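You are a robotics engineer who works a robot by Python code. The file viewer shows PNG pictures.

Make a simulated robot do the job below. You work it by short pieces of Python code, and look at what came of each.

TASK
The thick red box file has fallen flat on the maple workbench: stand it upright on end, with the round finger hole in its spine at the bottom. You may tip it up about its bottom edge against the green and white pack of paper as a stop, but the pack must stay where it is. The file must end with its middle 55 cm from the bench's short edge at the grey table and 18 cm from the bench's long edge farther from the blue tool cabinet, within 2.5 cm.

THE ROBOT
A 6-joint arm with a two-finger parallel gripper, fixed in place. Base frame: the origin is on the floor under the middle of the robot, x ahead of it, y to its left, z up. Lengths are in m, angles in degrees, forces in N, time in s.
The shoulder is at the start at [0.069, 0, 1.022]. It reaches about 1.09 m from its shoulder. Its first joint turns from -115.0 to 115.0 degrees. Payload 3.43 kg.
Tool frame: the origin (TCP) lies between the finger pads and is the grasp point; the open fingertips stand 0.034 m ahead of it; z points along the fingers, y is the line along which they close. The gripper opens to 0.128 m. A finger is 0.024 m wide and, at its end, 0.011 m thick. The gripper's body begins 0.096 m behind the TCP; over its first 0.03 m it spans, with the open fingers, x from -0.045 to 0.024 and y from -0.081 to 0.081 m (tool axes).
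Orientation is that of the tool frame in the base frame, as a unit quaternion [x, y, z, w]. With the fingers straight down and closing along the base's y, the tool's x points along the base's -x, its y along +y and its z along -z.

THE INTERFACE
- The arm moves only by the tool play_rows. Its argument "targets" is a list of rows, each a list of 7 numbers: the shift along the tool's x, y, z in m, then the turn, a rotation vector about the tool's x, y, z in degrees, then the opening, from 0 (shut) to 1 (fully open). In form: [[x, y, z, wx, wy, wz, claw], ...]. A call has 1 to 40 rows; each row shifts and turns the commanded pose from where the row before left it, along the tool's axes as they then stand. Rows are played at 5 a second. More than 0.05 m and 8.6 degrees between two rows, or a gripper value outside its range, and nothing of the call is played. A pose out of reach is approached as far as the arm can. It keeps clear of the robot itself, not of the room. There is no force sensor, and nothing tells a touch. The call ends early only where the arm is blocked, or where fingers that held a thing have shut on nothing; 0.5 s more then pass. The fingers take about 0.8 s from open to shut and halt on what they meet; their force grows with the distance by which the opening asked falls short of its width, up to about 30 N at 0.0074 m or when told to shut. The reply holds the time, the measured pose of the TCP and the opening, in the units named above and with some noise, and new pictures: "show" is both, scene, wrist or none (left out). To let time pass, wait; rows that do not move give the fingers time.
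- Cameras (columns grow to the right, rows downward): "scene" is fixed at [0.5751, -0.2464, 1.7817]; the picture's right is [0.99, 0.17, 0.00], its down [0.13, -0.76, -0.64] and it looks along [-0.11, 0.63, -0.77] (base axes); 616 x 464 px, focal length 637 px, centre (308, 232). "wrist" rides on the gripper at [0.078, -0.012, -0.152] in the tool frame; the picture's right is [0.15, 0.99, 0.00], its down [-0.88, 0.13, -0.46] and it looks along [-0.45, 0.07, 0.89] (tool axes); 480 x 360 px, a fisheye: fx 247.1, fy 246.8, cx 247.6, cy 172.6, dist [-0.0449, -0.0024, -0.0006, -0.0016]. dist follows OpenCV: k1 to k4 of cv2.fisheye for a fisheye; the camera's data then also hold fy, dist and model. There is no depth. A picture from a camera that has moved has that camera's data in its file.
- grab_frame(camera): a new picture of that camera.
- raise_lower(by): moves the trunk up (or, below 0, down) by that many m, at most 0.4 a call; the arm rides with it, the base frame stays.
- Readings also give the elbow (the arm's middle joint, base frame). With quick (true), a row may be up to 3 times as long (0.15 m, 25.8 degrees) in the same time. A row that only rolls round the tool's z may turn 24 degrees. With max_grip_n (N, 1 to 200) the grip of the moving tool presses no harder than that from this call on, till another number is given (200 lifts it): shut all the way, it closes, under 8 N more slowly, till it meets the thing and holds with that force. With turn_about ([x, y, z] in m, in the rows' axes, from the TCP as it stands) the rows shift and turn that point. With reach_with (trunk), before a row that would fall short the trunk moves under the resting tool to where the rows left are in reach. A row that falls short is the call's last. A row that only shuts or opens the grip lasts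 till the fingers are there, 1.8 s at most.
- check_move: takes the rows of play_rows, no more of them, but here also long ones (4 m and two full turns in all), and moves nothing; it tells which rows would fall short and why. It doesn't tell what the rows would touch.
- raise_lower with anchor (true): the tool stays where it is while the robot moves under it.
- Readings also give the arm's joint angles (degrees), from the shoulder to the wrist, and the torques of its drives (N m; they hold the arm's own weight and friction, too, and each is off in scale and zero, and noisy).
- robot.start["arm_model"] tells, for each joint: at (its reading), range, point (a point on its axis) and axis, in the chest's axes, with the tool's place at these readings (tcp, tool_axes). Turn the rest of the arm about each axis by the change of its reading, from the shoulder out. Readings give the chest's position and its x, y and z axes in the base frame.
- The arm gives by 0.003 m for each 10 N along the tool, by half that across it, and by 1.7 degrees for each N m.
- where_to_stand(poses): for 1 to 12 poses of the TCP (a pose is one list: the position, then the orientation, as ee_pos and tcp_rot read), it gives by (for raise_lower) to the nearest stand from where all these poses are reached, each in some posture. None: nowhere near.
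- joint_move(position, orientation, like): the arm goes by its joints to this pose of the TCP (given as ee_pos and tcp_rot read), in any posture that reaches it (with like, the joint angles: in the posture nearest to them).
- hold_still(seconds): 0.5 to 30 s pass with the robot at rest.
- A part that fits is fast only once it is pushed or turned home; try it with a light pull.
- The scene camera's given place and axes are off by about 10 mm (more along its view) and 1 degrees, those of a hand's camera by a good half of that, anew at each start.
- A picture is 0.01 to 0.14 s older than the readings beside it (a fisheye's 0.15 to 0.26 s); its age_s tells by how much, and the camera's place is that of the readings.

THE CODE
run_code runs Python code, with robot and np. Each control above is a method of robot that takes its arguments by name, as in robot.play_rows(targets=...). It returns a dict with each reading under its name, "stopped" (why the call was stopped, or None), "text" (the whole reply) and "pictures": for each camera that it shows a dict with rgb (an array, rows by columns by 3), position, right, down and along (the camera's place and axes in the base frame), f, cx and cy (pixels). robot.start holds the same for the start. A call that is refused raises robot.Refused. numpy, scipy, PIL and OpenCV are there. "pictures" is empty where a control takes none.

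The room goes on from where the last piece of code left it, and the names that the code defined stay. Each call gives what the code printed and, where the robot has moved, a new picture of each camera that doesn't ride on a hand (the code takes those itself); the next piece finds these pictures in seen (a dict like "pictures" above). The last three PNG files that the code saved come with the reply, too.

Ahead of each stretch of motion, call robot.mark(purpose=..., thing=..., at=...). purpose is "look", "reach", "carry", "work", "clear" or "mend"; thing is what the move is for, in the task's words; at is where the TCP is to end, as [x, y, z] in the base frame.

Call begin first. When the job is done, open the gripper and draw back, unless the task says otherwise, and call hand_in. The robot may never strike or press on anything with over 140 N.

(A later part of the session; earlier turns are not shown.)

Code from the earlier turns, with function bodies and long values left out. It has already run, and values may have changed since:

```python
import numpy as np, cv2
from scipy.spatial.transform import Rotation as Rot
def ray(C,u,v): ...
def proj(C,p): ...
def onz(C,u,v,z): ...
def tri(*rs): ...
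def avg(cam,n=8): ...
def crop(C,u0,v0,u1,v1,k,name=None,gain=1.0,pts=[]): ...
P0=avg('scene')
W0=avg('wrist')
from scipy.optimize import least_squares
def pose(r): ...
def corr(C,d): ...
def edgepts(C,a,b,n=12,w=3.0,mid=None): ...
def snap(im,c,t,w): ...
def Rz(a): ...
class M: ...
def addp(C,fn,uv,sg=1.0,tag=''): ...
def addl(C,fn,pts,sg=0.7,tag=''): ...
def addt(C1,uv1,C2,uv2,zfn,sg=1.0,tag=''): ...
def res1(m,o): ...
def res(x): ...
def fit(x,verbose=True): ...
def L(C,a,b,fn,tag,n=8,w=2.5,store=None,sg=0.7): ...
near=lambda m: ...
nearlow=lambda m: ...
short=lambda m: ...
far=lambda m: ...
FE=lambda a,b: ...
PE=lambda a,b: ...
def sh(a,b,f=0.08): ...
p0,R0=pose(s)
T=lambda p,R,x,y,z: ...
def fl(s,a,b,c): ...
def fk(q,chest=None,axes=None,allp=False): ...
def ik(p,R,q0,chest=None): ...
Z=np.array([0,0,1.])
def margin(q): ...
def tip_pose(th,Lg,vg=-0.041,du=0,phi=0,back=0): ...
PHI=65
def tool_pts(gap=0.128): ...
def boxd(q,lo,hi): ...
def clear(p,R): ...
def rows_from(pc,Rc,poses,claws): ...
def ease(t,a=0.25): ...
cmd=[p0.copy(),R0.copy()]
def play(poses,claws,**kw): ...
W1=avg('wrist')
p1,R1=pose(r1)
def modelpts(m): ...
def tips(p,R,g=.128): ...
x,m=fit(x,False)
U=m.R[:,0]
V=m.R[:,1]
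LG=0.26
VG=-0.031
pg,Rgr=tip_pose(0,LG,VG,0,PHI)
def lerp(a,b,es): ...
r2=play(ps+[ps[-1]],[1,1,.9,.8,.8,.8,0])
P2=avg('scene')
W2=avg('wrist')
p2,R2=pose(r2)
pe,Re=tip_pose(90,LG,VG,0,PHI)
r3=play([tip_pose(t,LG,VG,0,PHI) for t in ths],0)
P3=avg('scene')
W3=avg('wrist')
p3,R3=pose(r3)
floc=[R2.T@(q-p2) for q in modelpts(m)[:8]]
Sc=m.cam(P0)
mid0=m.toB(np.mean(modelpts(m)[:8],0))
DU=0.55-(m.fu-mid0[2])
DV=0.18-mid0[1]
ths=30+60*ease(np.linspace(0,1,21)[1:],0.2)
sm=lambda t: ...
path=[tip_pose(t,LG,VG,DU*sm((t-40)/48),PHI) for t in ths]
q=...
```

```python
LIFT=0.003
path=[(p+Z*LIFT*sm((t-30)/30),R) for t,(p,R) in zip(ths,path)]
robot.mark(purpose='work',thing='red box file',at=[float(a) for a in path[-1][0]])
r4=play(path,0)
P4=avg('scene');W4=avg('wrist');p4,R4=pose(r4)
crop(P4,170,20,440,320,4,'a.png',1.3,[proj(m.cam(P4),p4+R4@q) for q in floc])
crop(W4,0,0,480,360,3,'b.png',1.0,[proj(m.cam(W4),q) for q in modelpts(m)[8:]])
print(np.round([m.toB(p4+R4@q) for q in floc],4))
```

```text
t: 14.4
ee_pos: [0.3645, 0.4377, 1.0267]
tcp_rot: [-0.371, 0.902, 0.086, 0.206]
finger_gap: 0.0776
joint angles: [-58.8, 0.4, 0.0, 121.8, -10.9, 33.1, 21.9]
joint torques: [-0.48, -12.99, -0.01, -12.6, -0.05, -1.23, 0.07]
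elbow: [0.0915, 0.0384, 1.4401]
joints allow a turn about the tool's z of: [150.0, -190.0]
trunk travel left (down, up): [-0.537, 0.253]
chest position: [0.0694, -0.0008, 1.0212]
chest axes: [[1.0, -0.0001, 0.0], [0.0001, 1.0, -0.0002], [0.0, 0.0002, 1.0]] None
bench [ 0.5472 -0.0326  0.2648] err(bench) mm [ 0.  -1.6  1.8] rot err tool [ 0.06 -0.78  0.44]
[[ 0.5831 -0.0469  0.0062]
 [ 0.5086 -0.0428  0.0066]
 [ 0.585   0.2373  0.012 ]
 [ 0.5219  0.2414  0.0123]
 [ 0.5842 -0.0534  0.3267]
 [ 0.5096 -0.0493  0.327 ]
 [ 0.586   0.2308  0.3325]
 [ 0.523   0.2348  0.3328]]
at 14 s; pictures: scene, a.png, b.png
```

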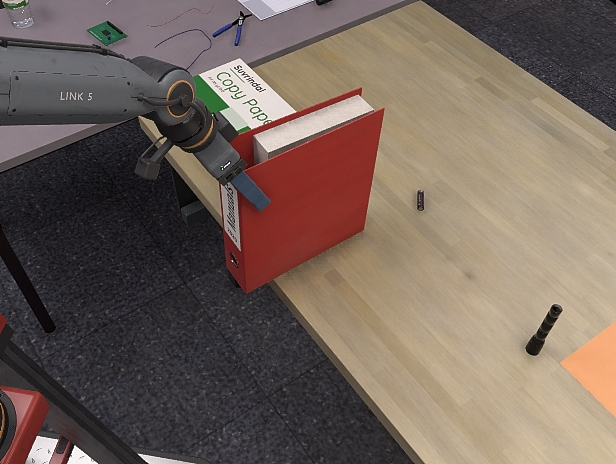

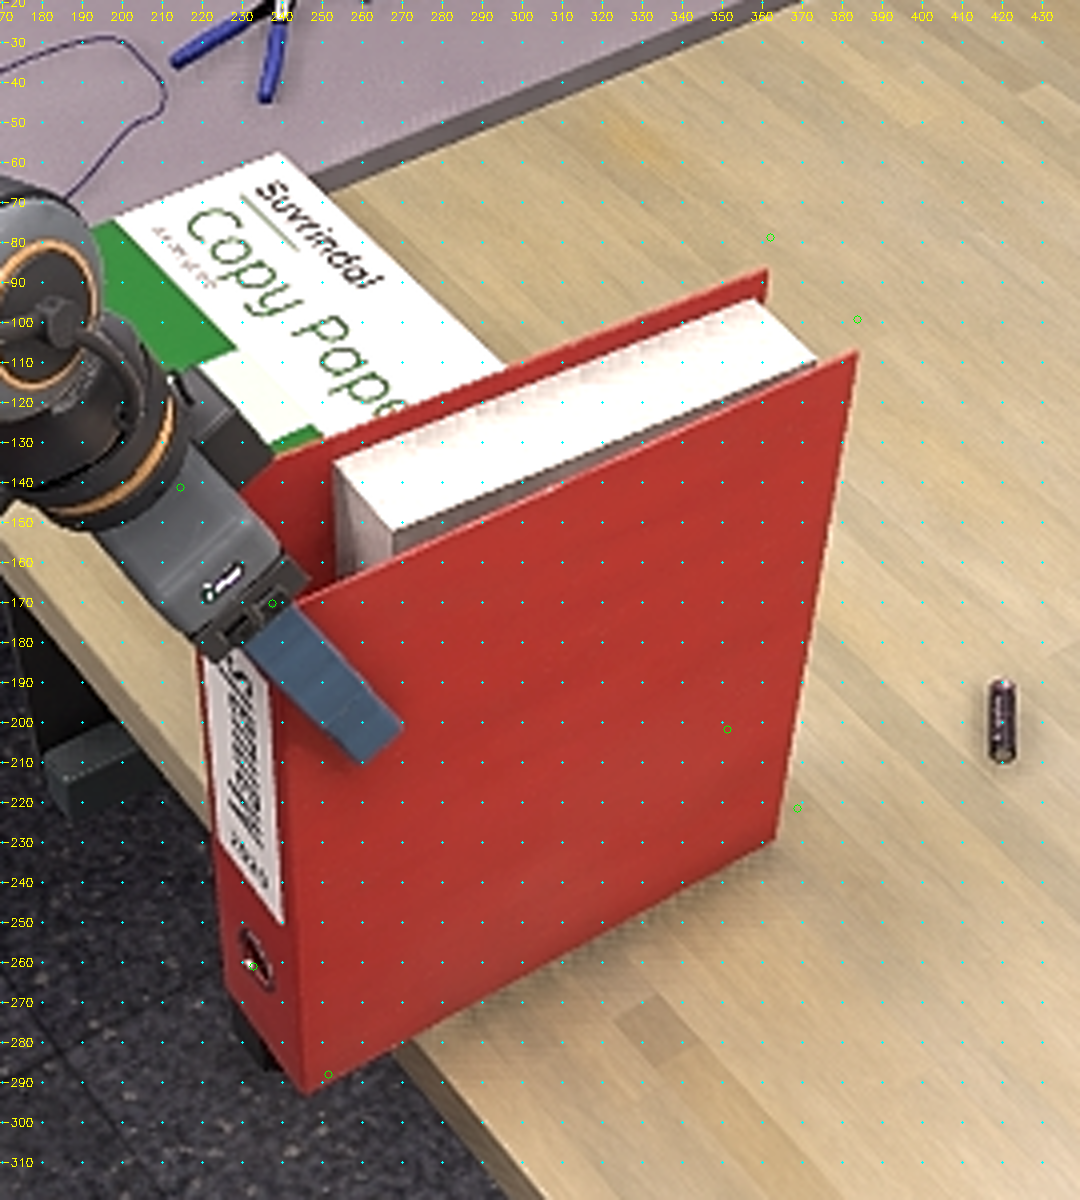

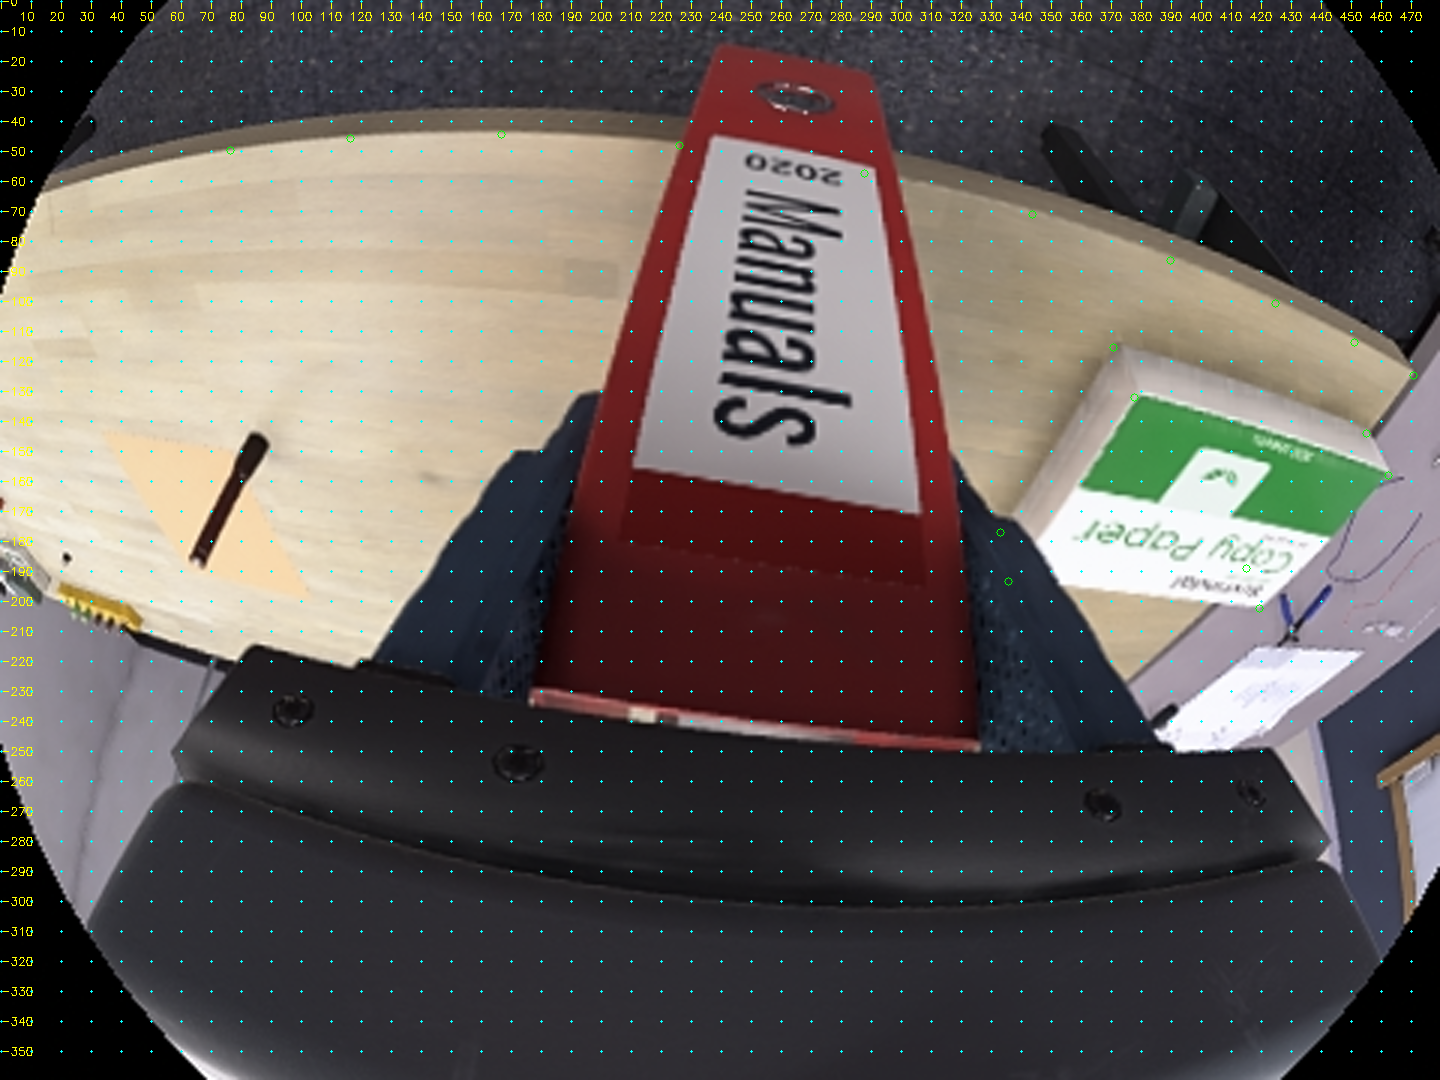

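```python
def fcorner(a,b,c): # upright file frame: x=u, y=v, z=up, origin at its middle
    cc=c*(m.fT*(1-b)+m.fT2*b)
    return np.array([-(cc-(m.fT+m.fT2)/4),b*m.fD+c*m.flean-(m.fD+m.flean)/2,(a-.5)*m.fH])
def fitfile(ob,y0):
    def f(y): return np.concatenate([proj(m.cam(C),m.B(*(y[:3]+Rot.from_rotvec(y[3:]).apply(fcorner(*c)))))-uv for C,c,uv in ob])
    r=least_squares(f,y0);y=r.x
    print('mid',y[:3].round(4),'rot',np.degrees(y[3:]).round(2),'res',r.fun.round(1))
    print(np.round([y[:3]+Rot.from_rotvec(y[3:]).apply(fcorner(0,b,c)) for b in(0,1) for c in (0,1)],4)); return y
obS=[(P4,(0,0,0),(245.5,293.2)),(P4,(0,1,0),(363.3,229)),(P4,(1,1,0),(384,107)),(P4,(1,1,1),(361.3,86.2)),(P4,(0,0,1),(226.3,267))]
obW=[(W4,(0,0,0),(239,14)),(W4,(0,0,1),(290.3,24)),(W4,(1,0,0),(176.7,228.5)),(W4,(1,0,1),(326.3,247))]
y=fitfile(obS,[.55,.09,.16,0,0,0]);y=fitfile(obS+obW,y)
Wc=m.cam(W4)
print(m.toB(onz(Wc,471,123.5,m.bz)),m.toB(onz(Wc,166,43.2,m.bz)),m.toB(onz(Wc,400,213.5,m.bz)))
```

```text
mid [0.5557 0.0832 0.1655] rot [-1.01  0.74 -0.03] res [-0.   0.7 -0.3  0.1 -0.4 -0.1  0.4 -0.1  0.3 -0.6]
[[ 0.5879 -0.0635  0.0073]
 [ 0.5134 -0.0599  0.0082]
 [ 0.588   0.2207  0.0023]
 [ 0.525   0.2244  0.0031]]
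mid [0.5537 0.0826 0.1642] rot [-0.77  0.04 -1.05] res [-1.   0.3  0.2  1.  -1.9  0.  -0.5  0.2 -0.  -0.9  0.5  0.2 -1.3  1.2  0.2 -0.2 -0.6  0.4]
[[ 0.5853 -0.0641  0.0058]
 [ 0.5108 -0.0592  0.0058]
 [ 0.5905  0.2201  0.002 ]
 [ 0.5275  0.2248  0.002 ]]
[ 0.00117759 -0.00367664  0.        ] [ 0.70113972 -0.00210581  0.        ] [-0.04838981  0.43857279  0.        ]
at 14 s; pictures: none, as the robot has not moved
```

```python
es=ease(np.linspace(0,1,12)[1:],0.3)
pa,Ra=cmd
path=[(pa+(V*0.096-U*0.002)*e-Z*0.005*sm((e-0.72)/0.28),Ra) for e in es]
robot.mark(purpose='carry',thing='red box file',at=[float(a) for a in path[-1][0]])
r5=play(path,0)
P5=avg('scene');W5=avg('wrist');p5,R5=pose(r5)
def fpts(y): return [m.B(*(y[:3]+Rot.from_rotvec(y[3:]).apply(fcorner(a,b,c)))) for a in(0,1) for b in(0,1) for c in(0,1)]
yT=np.array([.55,.18,m.fH/2,0,0,0])
crop(P5,210,20,460,300,4,'a.png',1.3,[proj(m.cam(P5),q) for q in fpts(yT)])
crop(W5,0,0,480,360,3,'b.png',1.0,[proj(m.cam(W5),q) for q in fpts(yT)])
```

```text
t: 16.9
ee_pos: [0.4305, 0.5088, 1.0215]
tcp_rot: [-0.374, 0.898, 0.089, 0.213]
finger_gap: 0.0776
joint angles: [-56.6, 12.5, 0.0, 107.8, -8.9, 34.0, 17.6]
joint torques: [-0.01, -14.63, 0.46, -9.9, 0.25, -0.23, 0.12]
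elbow: [0.1435, 0.113, 1.4248]
joints allow a turn about the tool's z of: [150.0, -190.0]
trunk travel left (down, up): [-0.537, 0.253]
chest position: [0.0693, -0.0009, 1.0212]
chest axes: [[1.0, 0.0, 0.0], [0.0, 1.0, -0.0001], [0.0, 0.0001, 1.0]] None
bench [0.5438 0.0644 0.2596] err(bench) mm [-1.3 -0.6  1.6] rot err tool [-0.05 -1.7  -0.04]
at 17 s; pictures: scene, a.png, b.png
```

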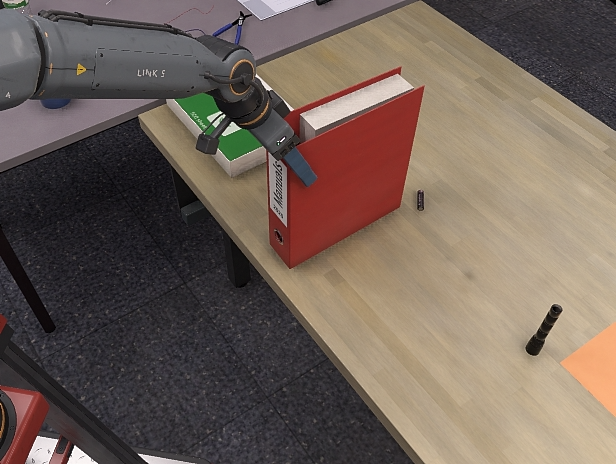

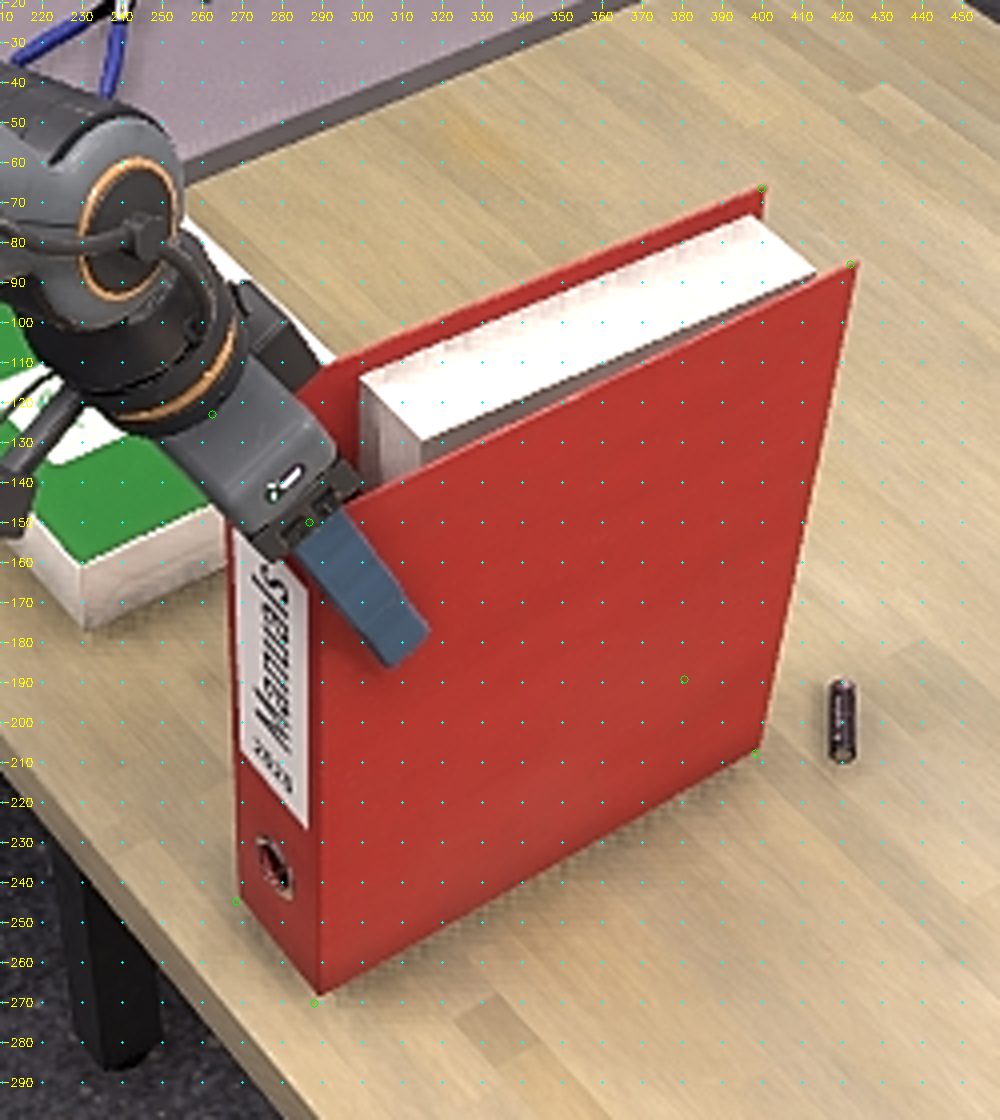

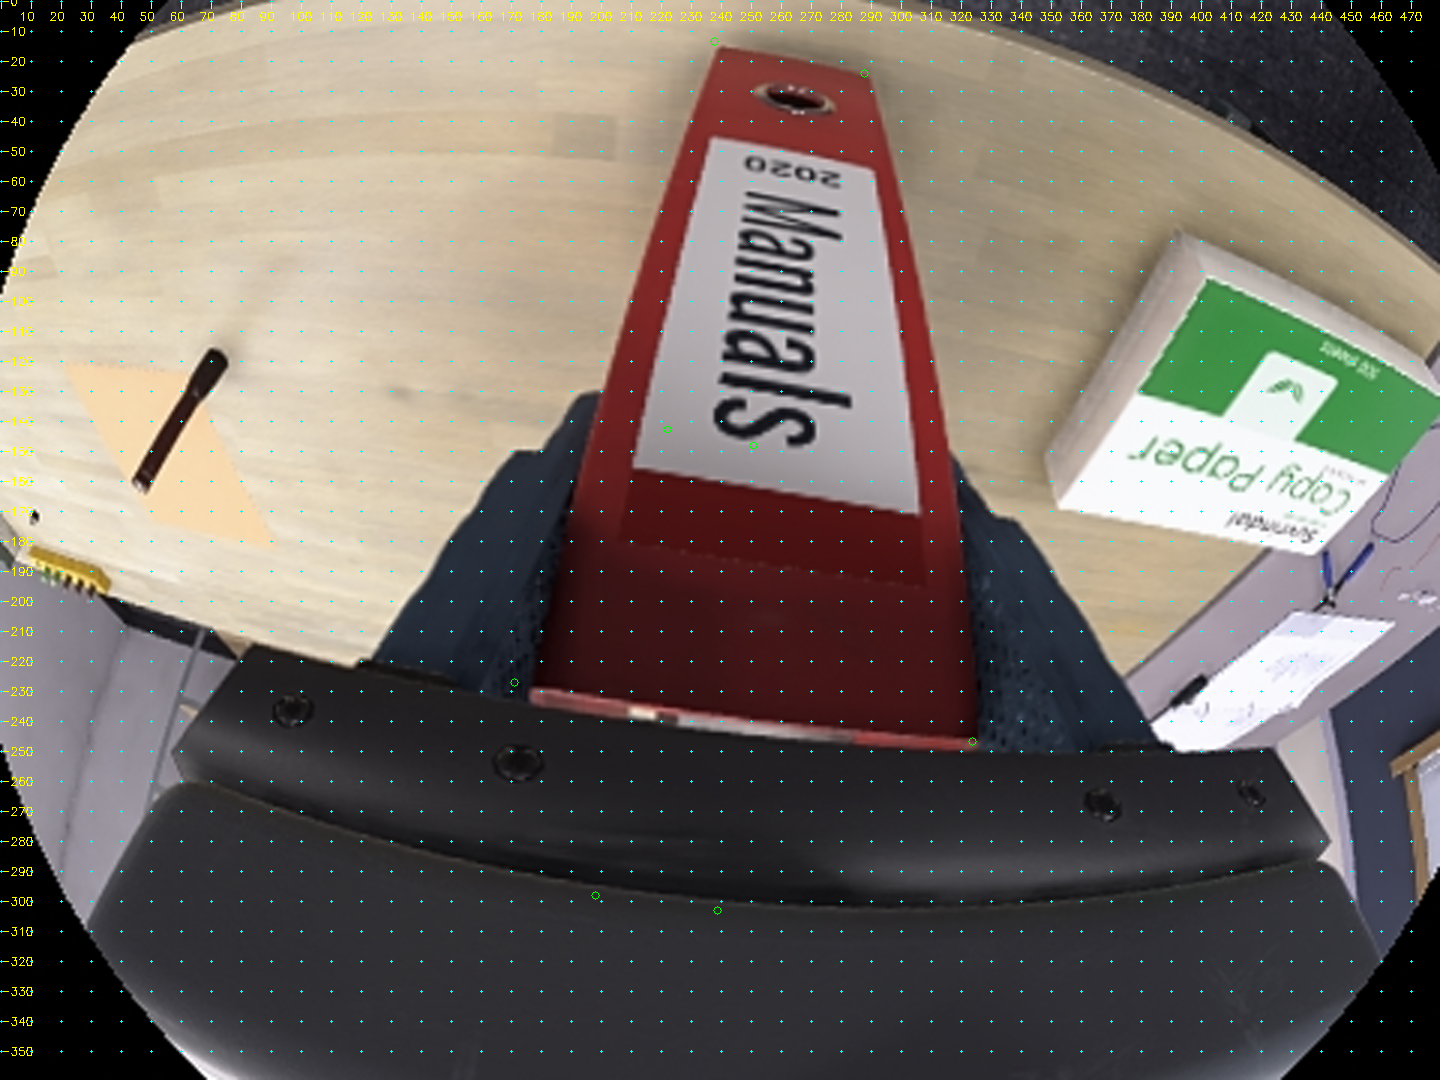

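```python
pa,Ra=cmd
pb=pa-V*0.14+Z*0.09
path=[(pa,Ra)]+lerp((pa,Ra),(pb,Ra),ease(np.linspace(0,1,9)[1:],0.35))
ck=robot.check_move(targets=rows_from(pa,Ra,path,[1]*20))['text'];print(ck)
if 'every row' in ck:
    robot.mark(purpose='clear',thing='red box file',at=[float(a) for a in pb])
    r6=play(path,1)
    P6=avg('scene');W6=avg('wrist')
    crop(P6,130,20,460,300,4,'a.png',1.2,[proj(m.cam(P6),q) for q in fpts(yT)+modelpts(m)[8:16]])
    crop(W6,0,0,480,360,3,'b.png',1.0,[proj(m.cam(W6),q) for q in fpts(yT)+modelpts(m)[8:]])
```

```text
every row is in reach
t: 19.9
ee_pos: [0.3311, 0.409, 1.111]
tcp_rot: [-0.376, 0.901, 0.085, 0.199]
finger_gap: 0.1279
joint angles: [-60.5, -9.1, 0.0, 119.0, -8.6, 46.1, 19.9]
joint torques: [0.32, -7.52, 0.47, -10.05, 0.06, -0.21, -0.05]
elbow: [0.0561, -0.0204, 1.4425]
joints allow a turn about the tool's z of: [150.0, -190.0]
trunk travel left (down, up): [-0.537, 0.253]
chest position: [0.0694, -0.0009, 1.0212]
chest axes: [[1.0, 0.0, 0.0], [0.0, 1.0, -0.0001], [0.0, 0.0001, 1.0]] None
bench [ 0.5437 -0.0765  0.3491] err(bench) mm [-1.4 -1.5  1.1] rot err tool [-0.26  0.01 -0.08]
at 20 s; pictures: scene, a.png, b.png
```

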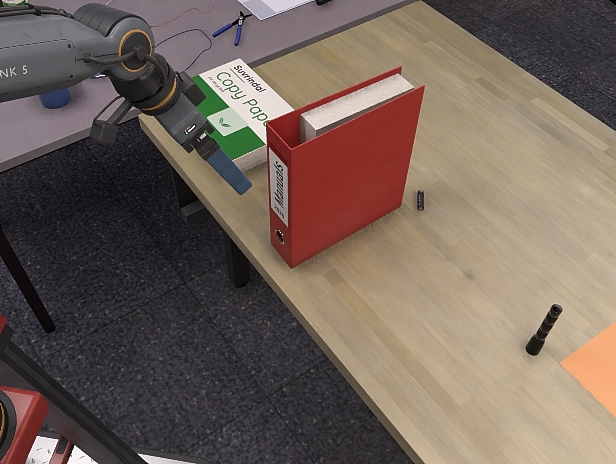

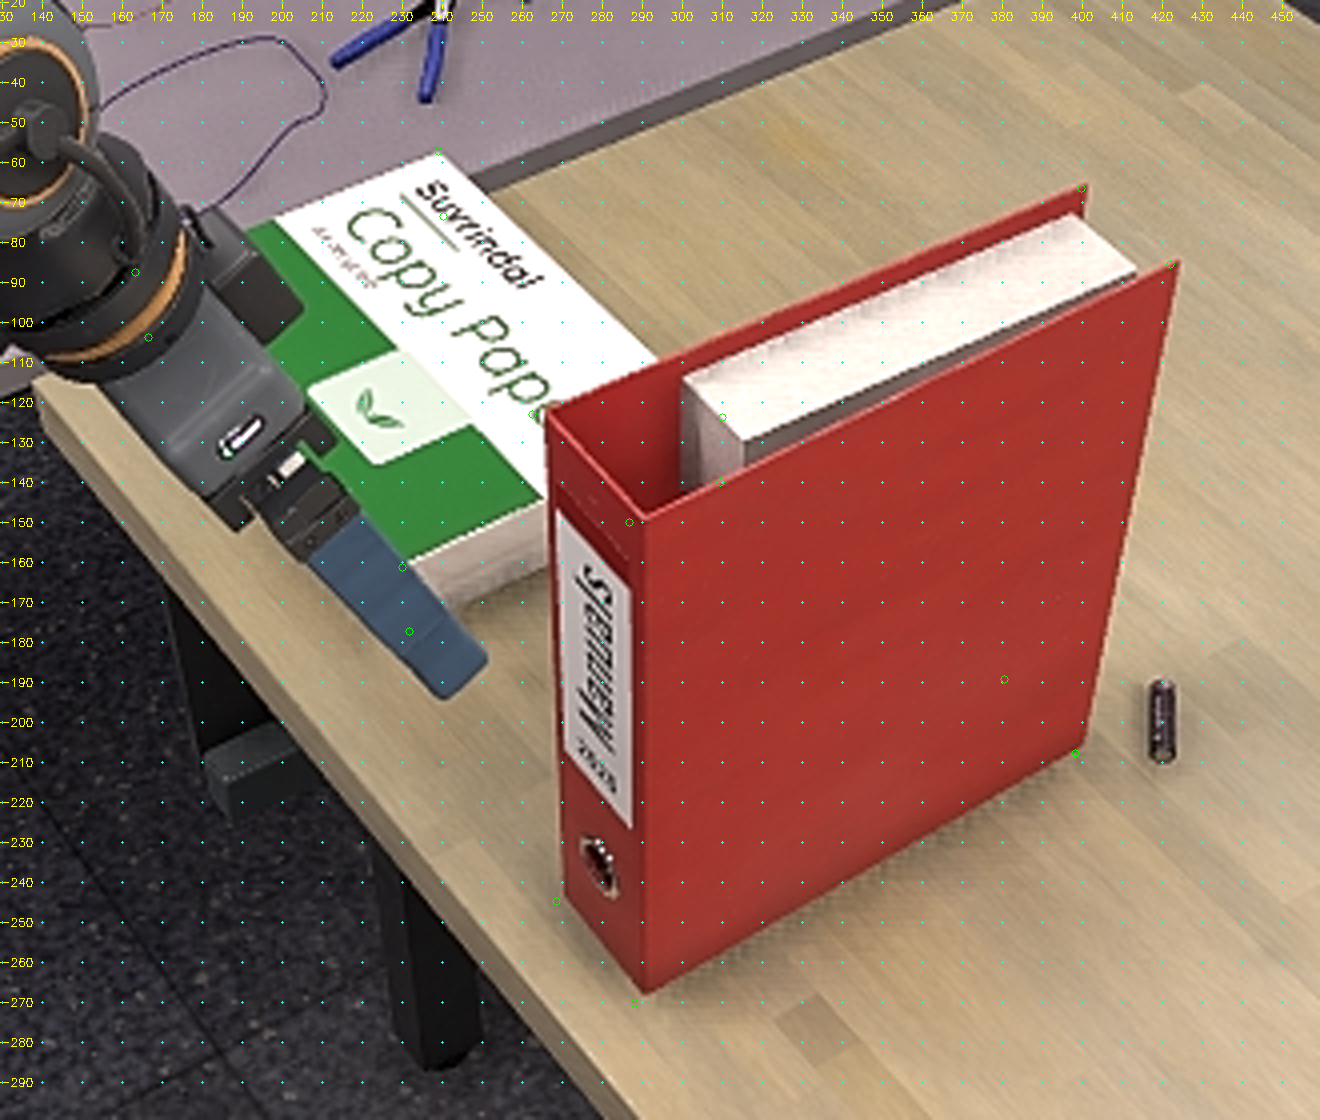

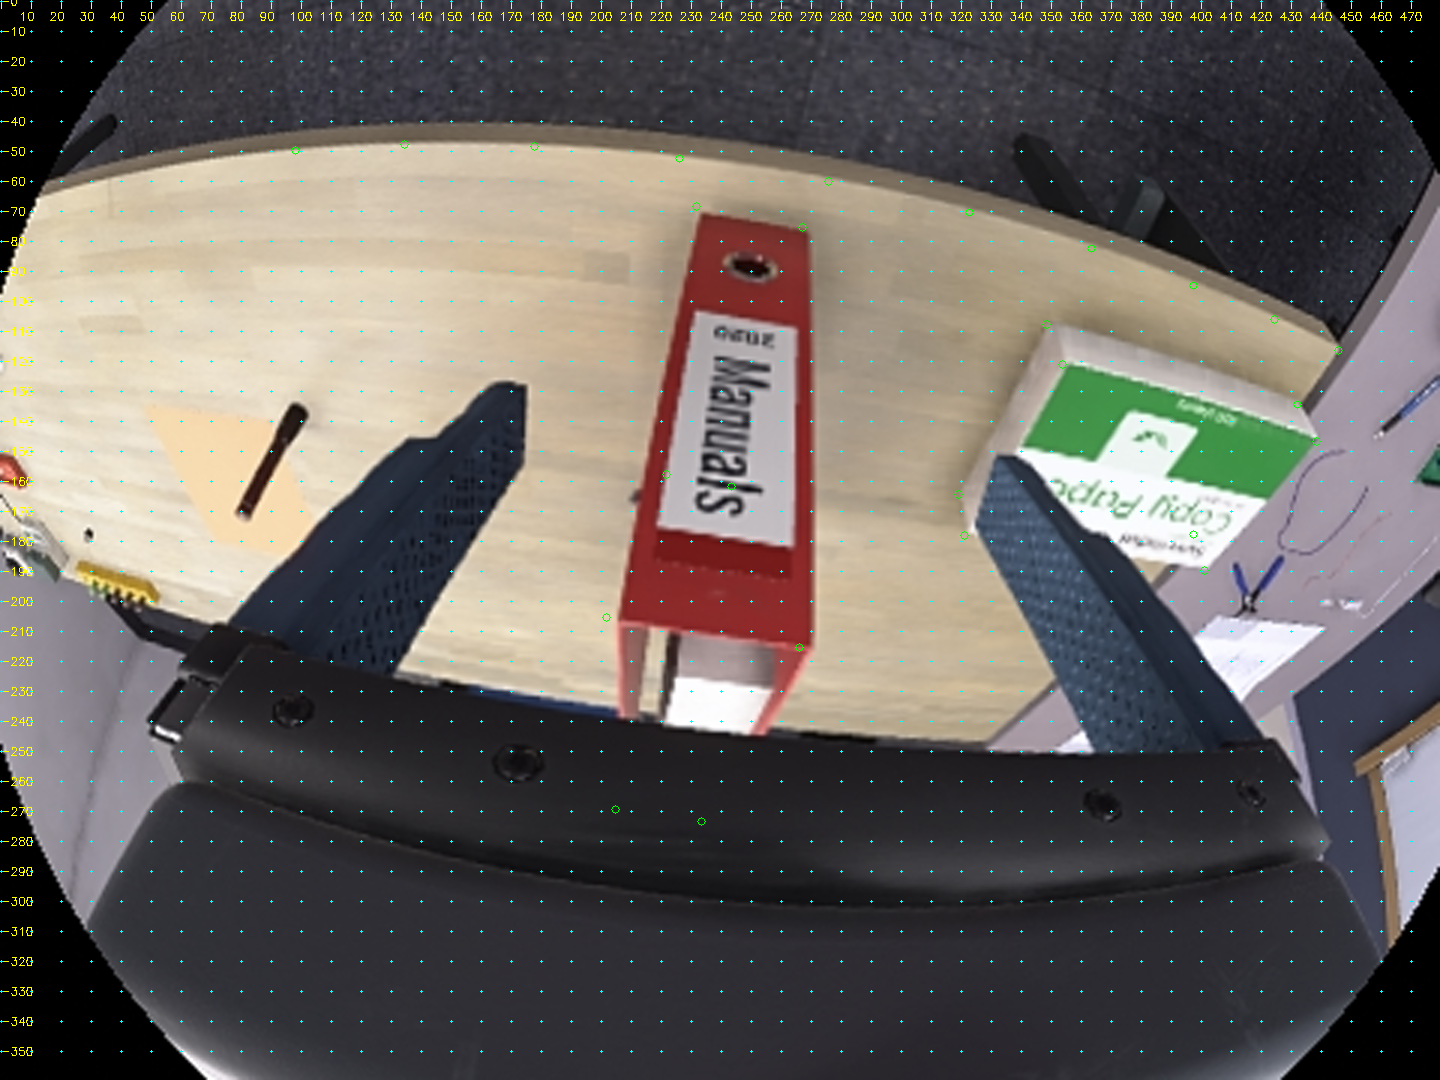

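```python
obS=[(P6,(0,0,0),(291,268)),(P6,(0,1,0),(400.5,205.5)),(P6,(1,1,0),(424.5,84.3)),(P6,(1,1,1),(401.3,65)),(P6,(0,0,1),(270.5,243)),(P6,(1,0,0),(290.7,148)),(P6,(1,0,1),(265.7,121.7))]
obW=[(W6,(0,0,0),(233,70.3)),(W6,(0,0,1),(269,76.3)),(W6,(1,0,0),(206,206)),(W6,(1,0,1),(270.5,214.7))]
y=fitfile(obS,yT);y=fitfile(obS+obW,y)
crop(W6,120,205,300,260,8,'a.png',1.8)
```

```text
mid [0.5471 0.1879 0.1584] rot [0.01 0.1  0.3 ] res [-0.2  0.1 -0.5  0.3 -0.4 -0.4  0.5 -0.1  0.6 -0.1 -0.3  0.4  0.3 -0.2]
[[ 0.582   0.0441 -0.002 ]
 [ 0.5074  0.0473 -0.0018]
 [ 0.5805  0.3284 -0.0019]
 [ 0.5174  0.3317 -0.0018]]
mid [0.5448 0.1891 0.1549] rot [-0.04 -0.18  0.19] res [-0.3  0.2 -0.7  0.8 -1.2  0.  -0.2  0.6  0.6  0.1 -0.8  0.3  0.   0.   0.5  0.9 -0.7  1.6  0.9  0.2 -1.6  0.6]
[[ 0.5802  0.0452 -0.0051]
 [ 0.5056  0.0485 -0.0054]
 [ 0.5792  0.3295 -0.0054]
 [ 0.5162  0.3329 -0.0056]]
at 20 s; pictures: a.png
```

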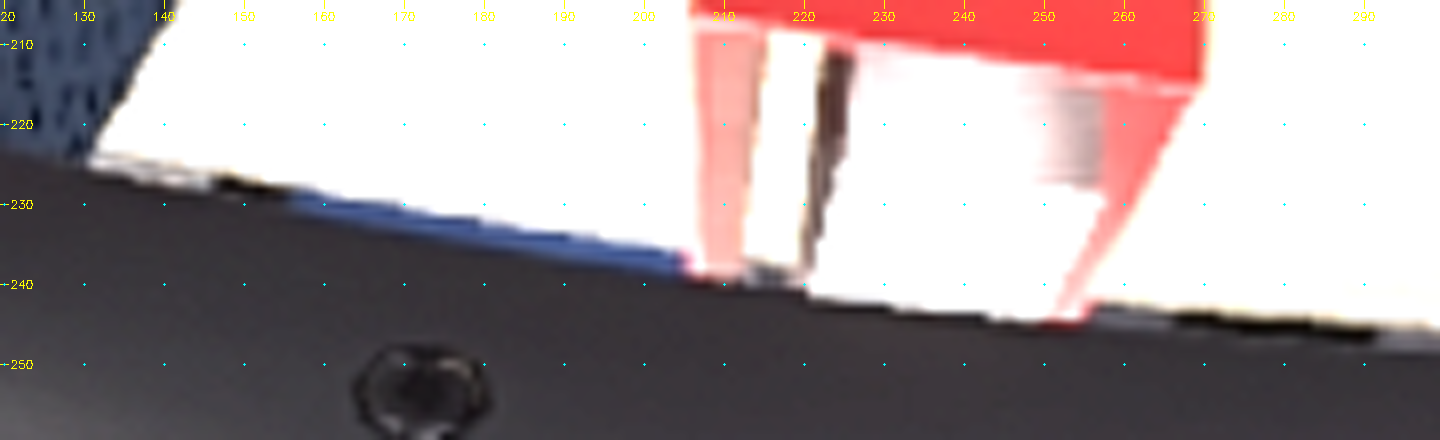

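Request:
hand_in()

```text
Handed in.
```

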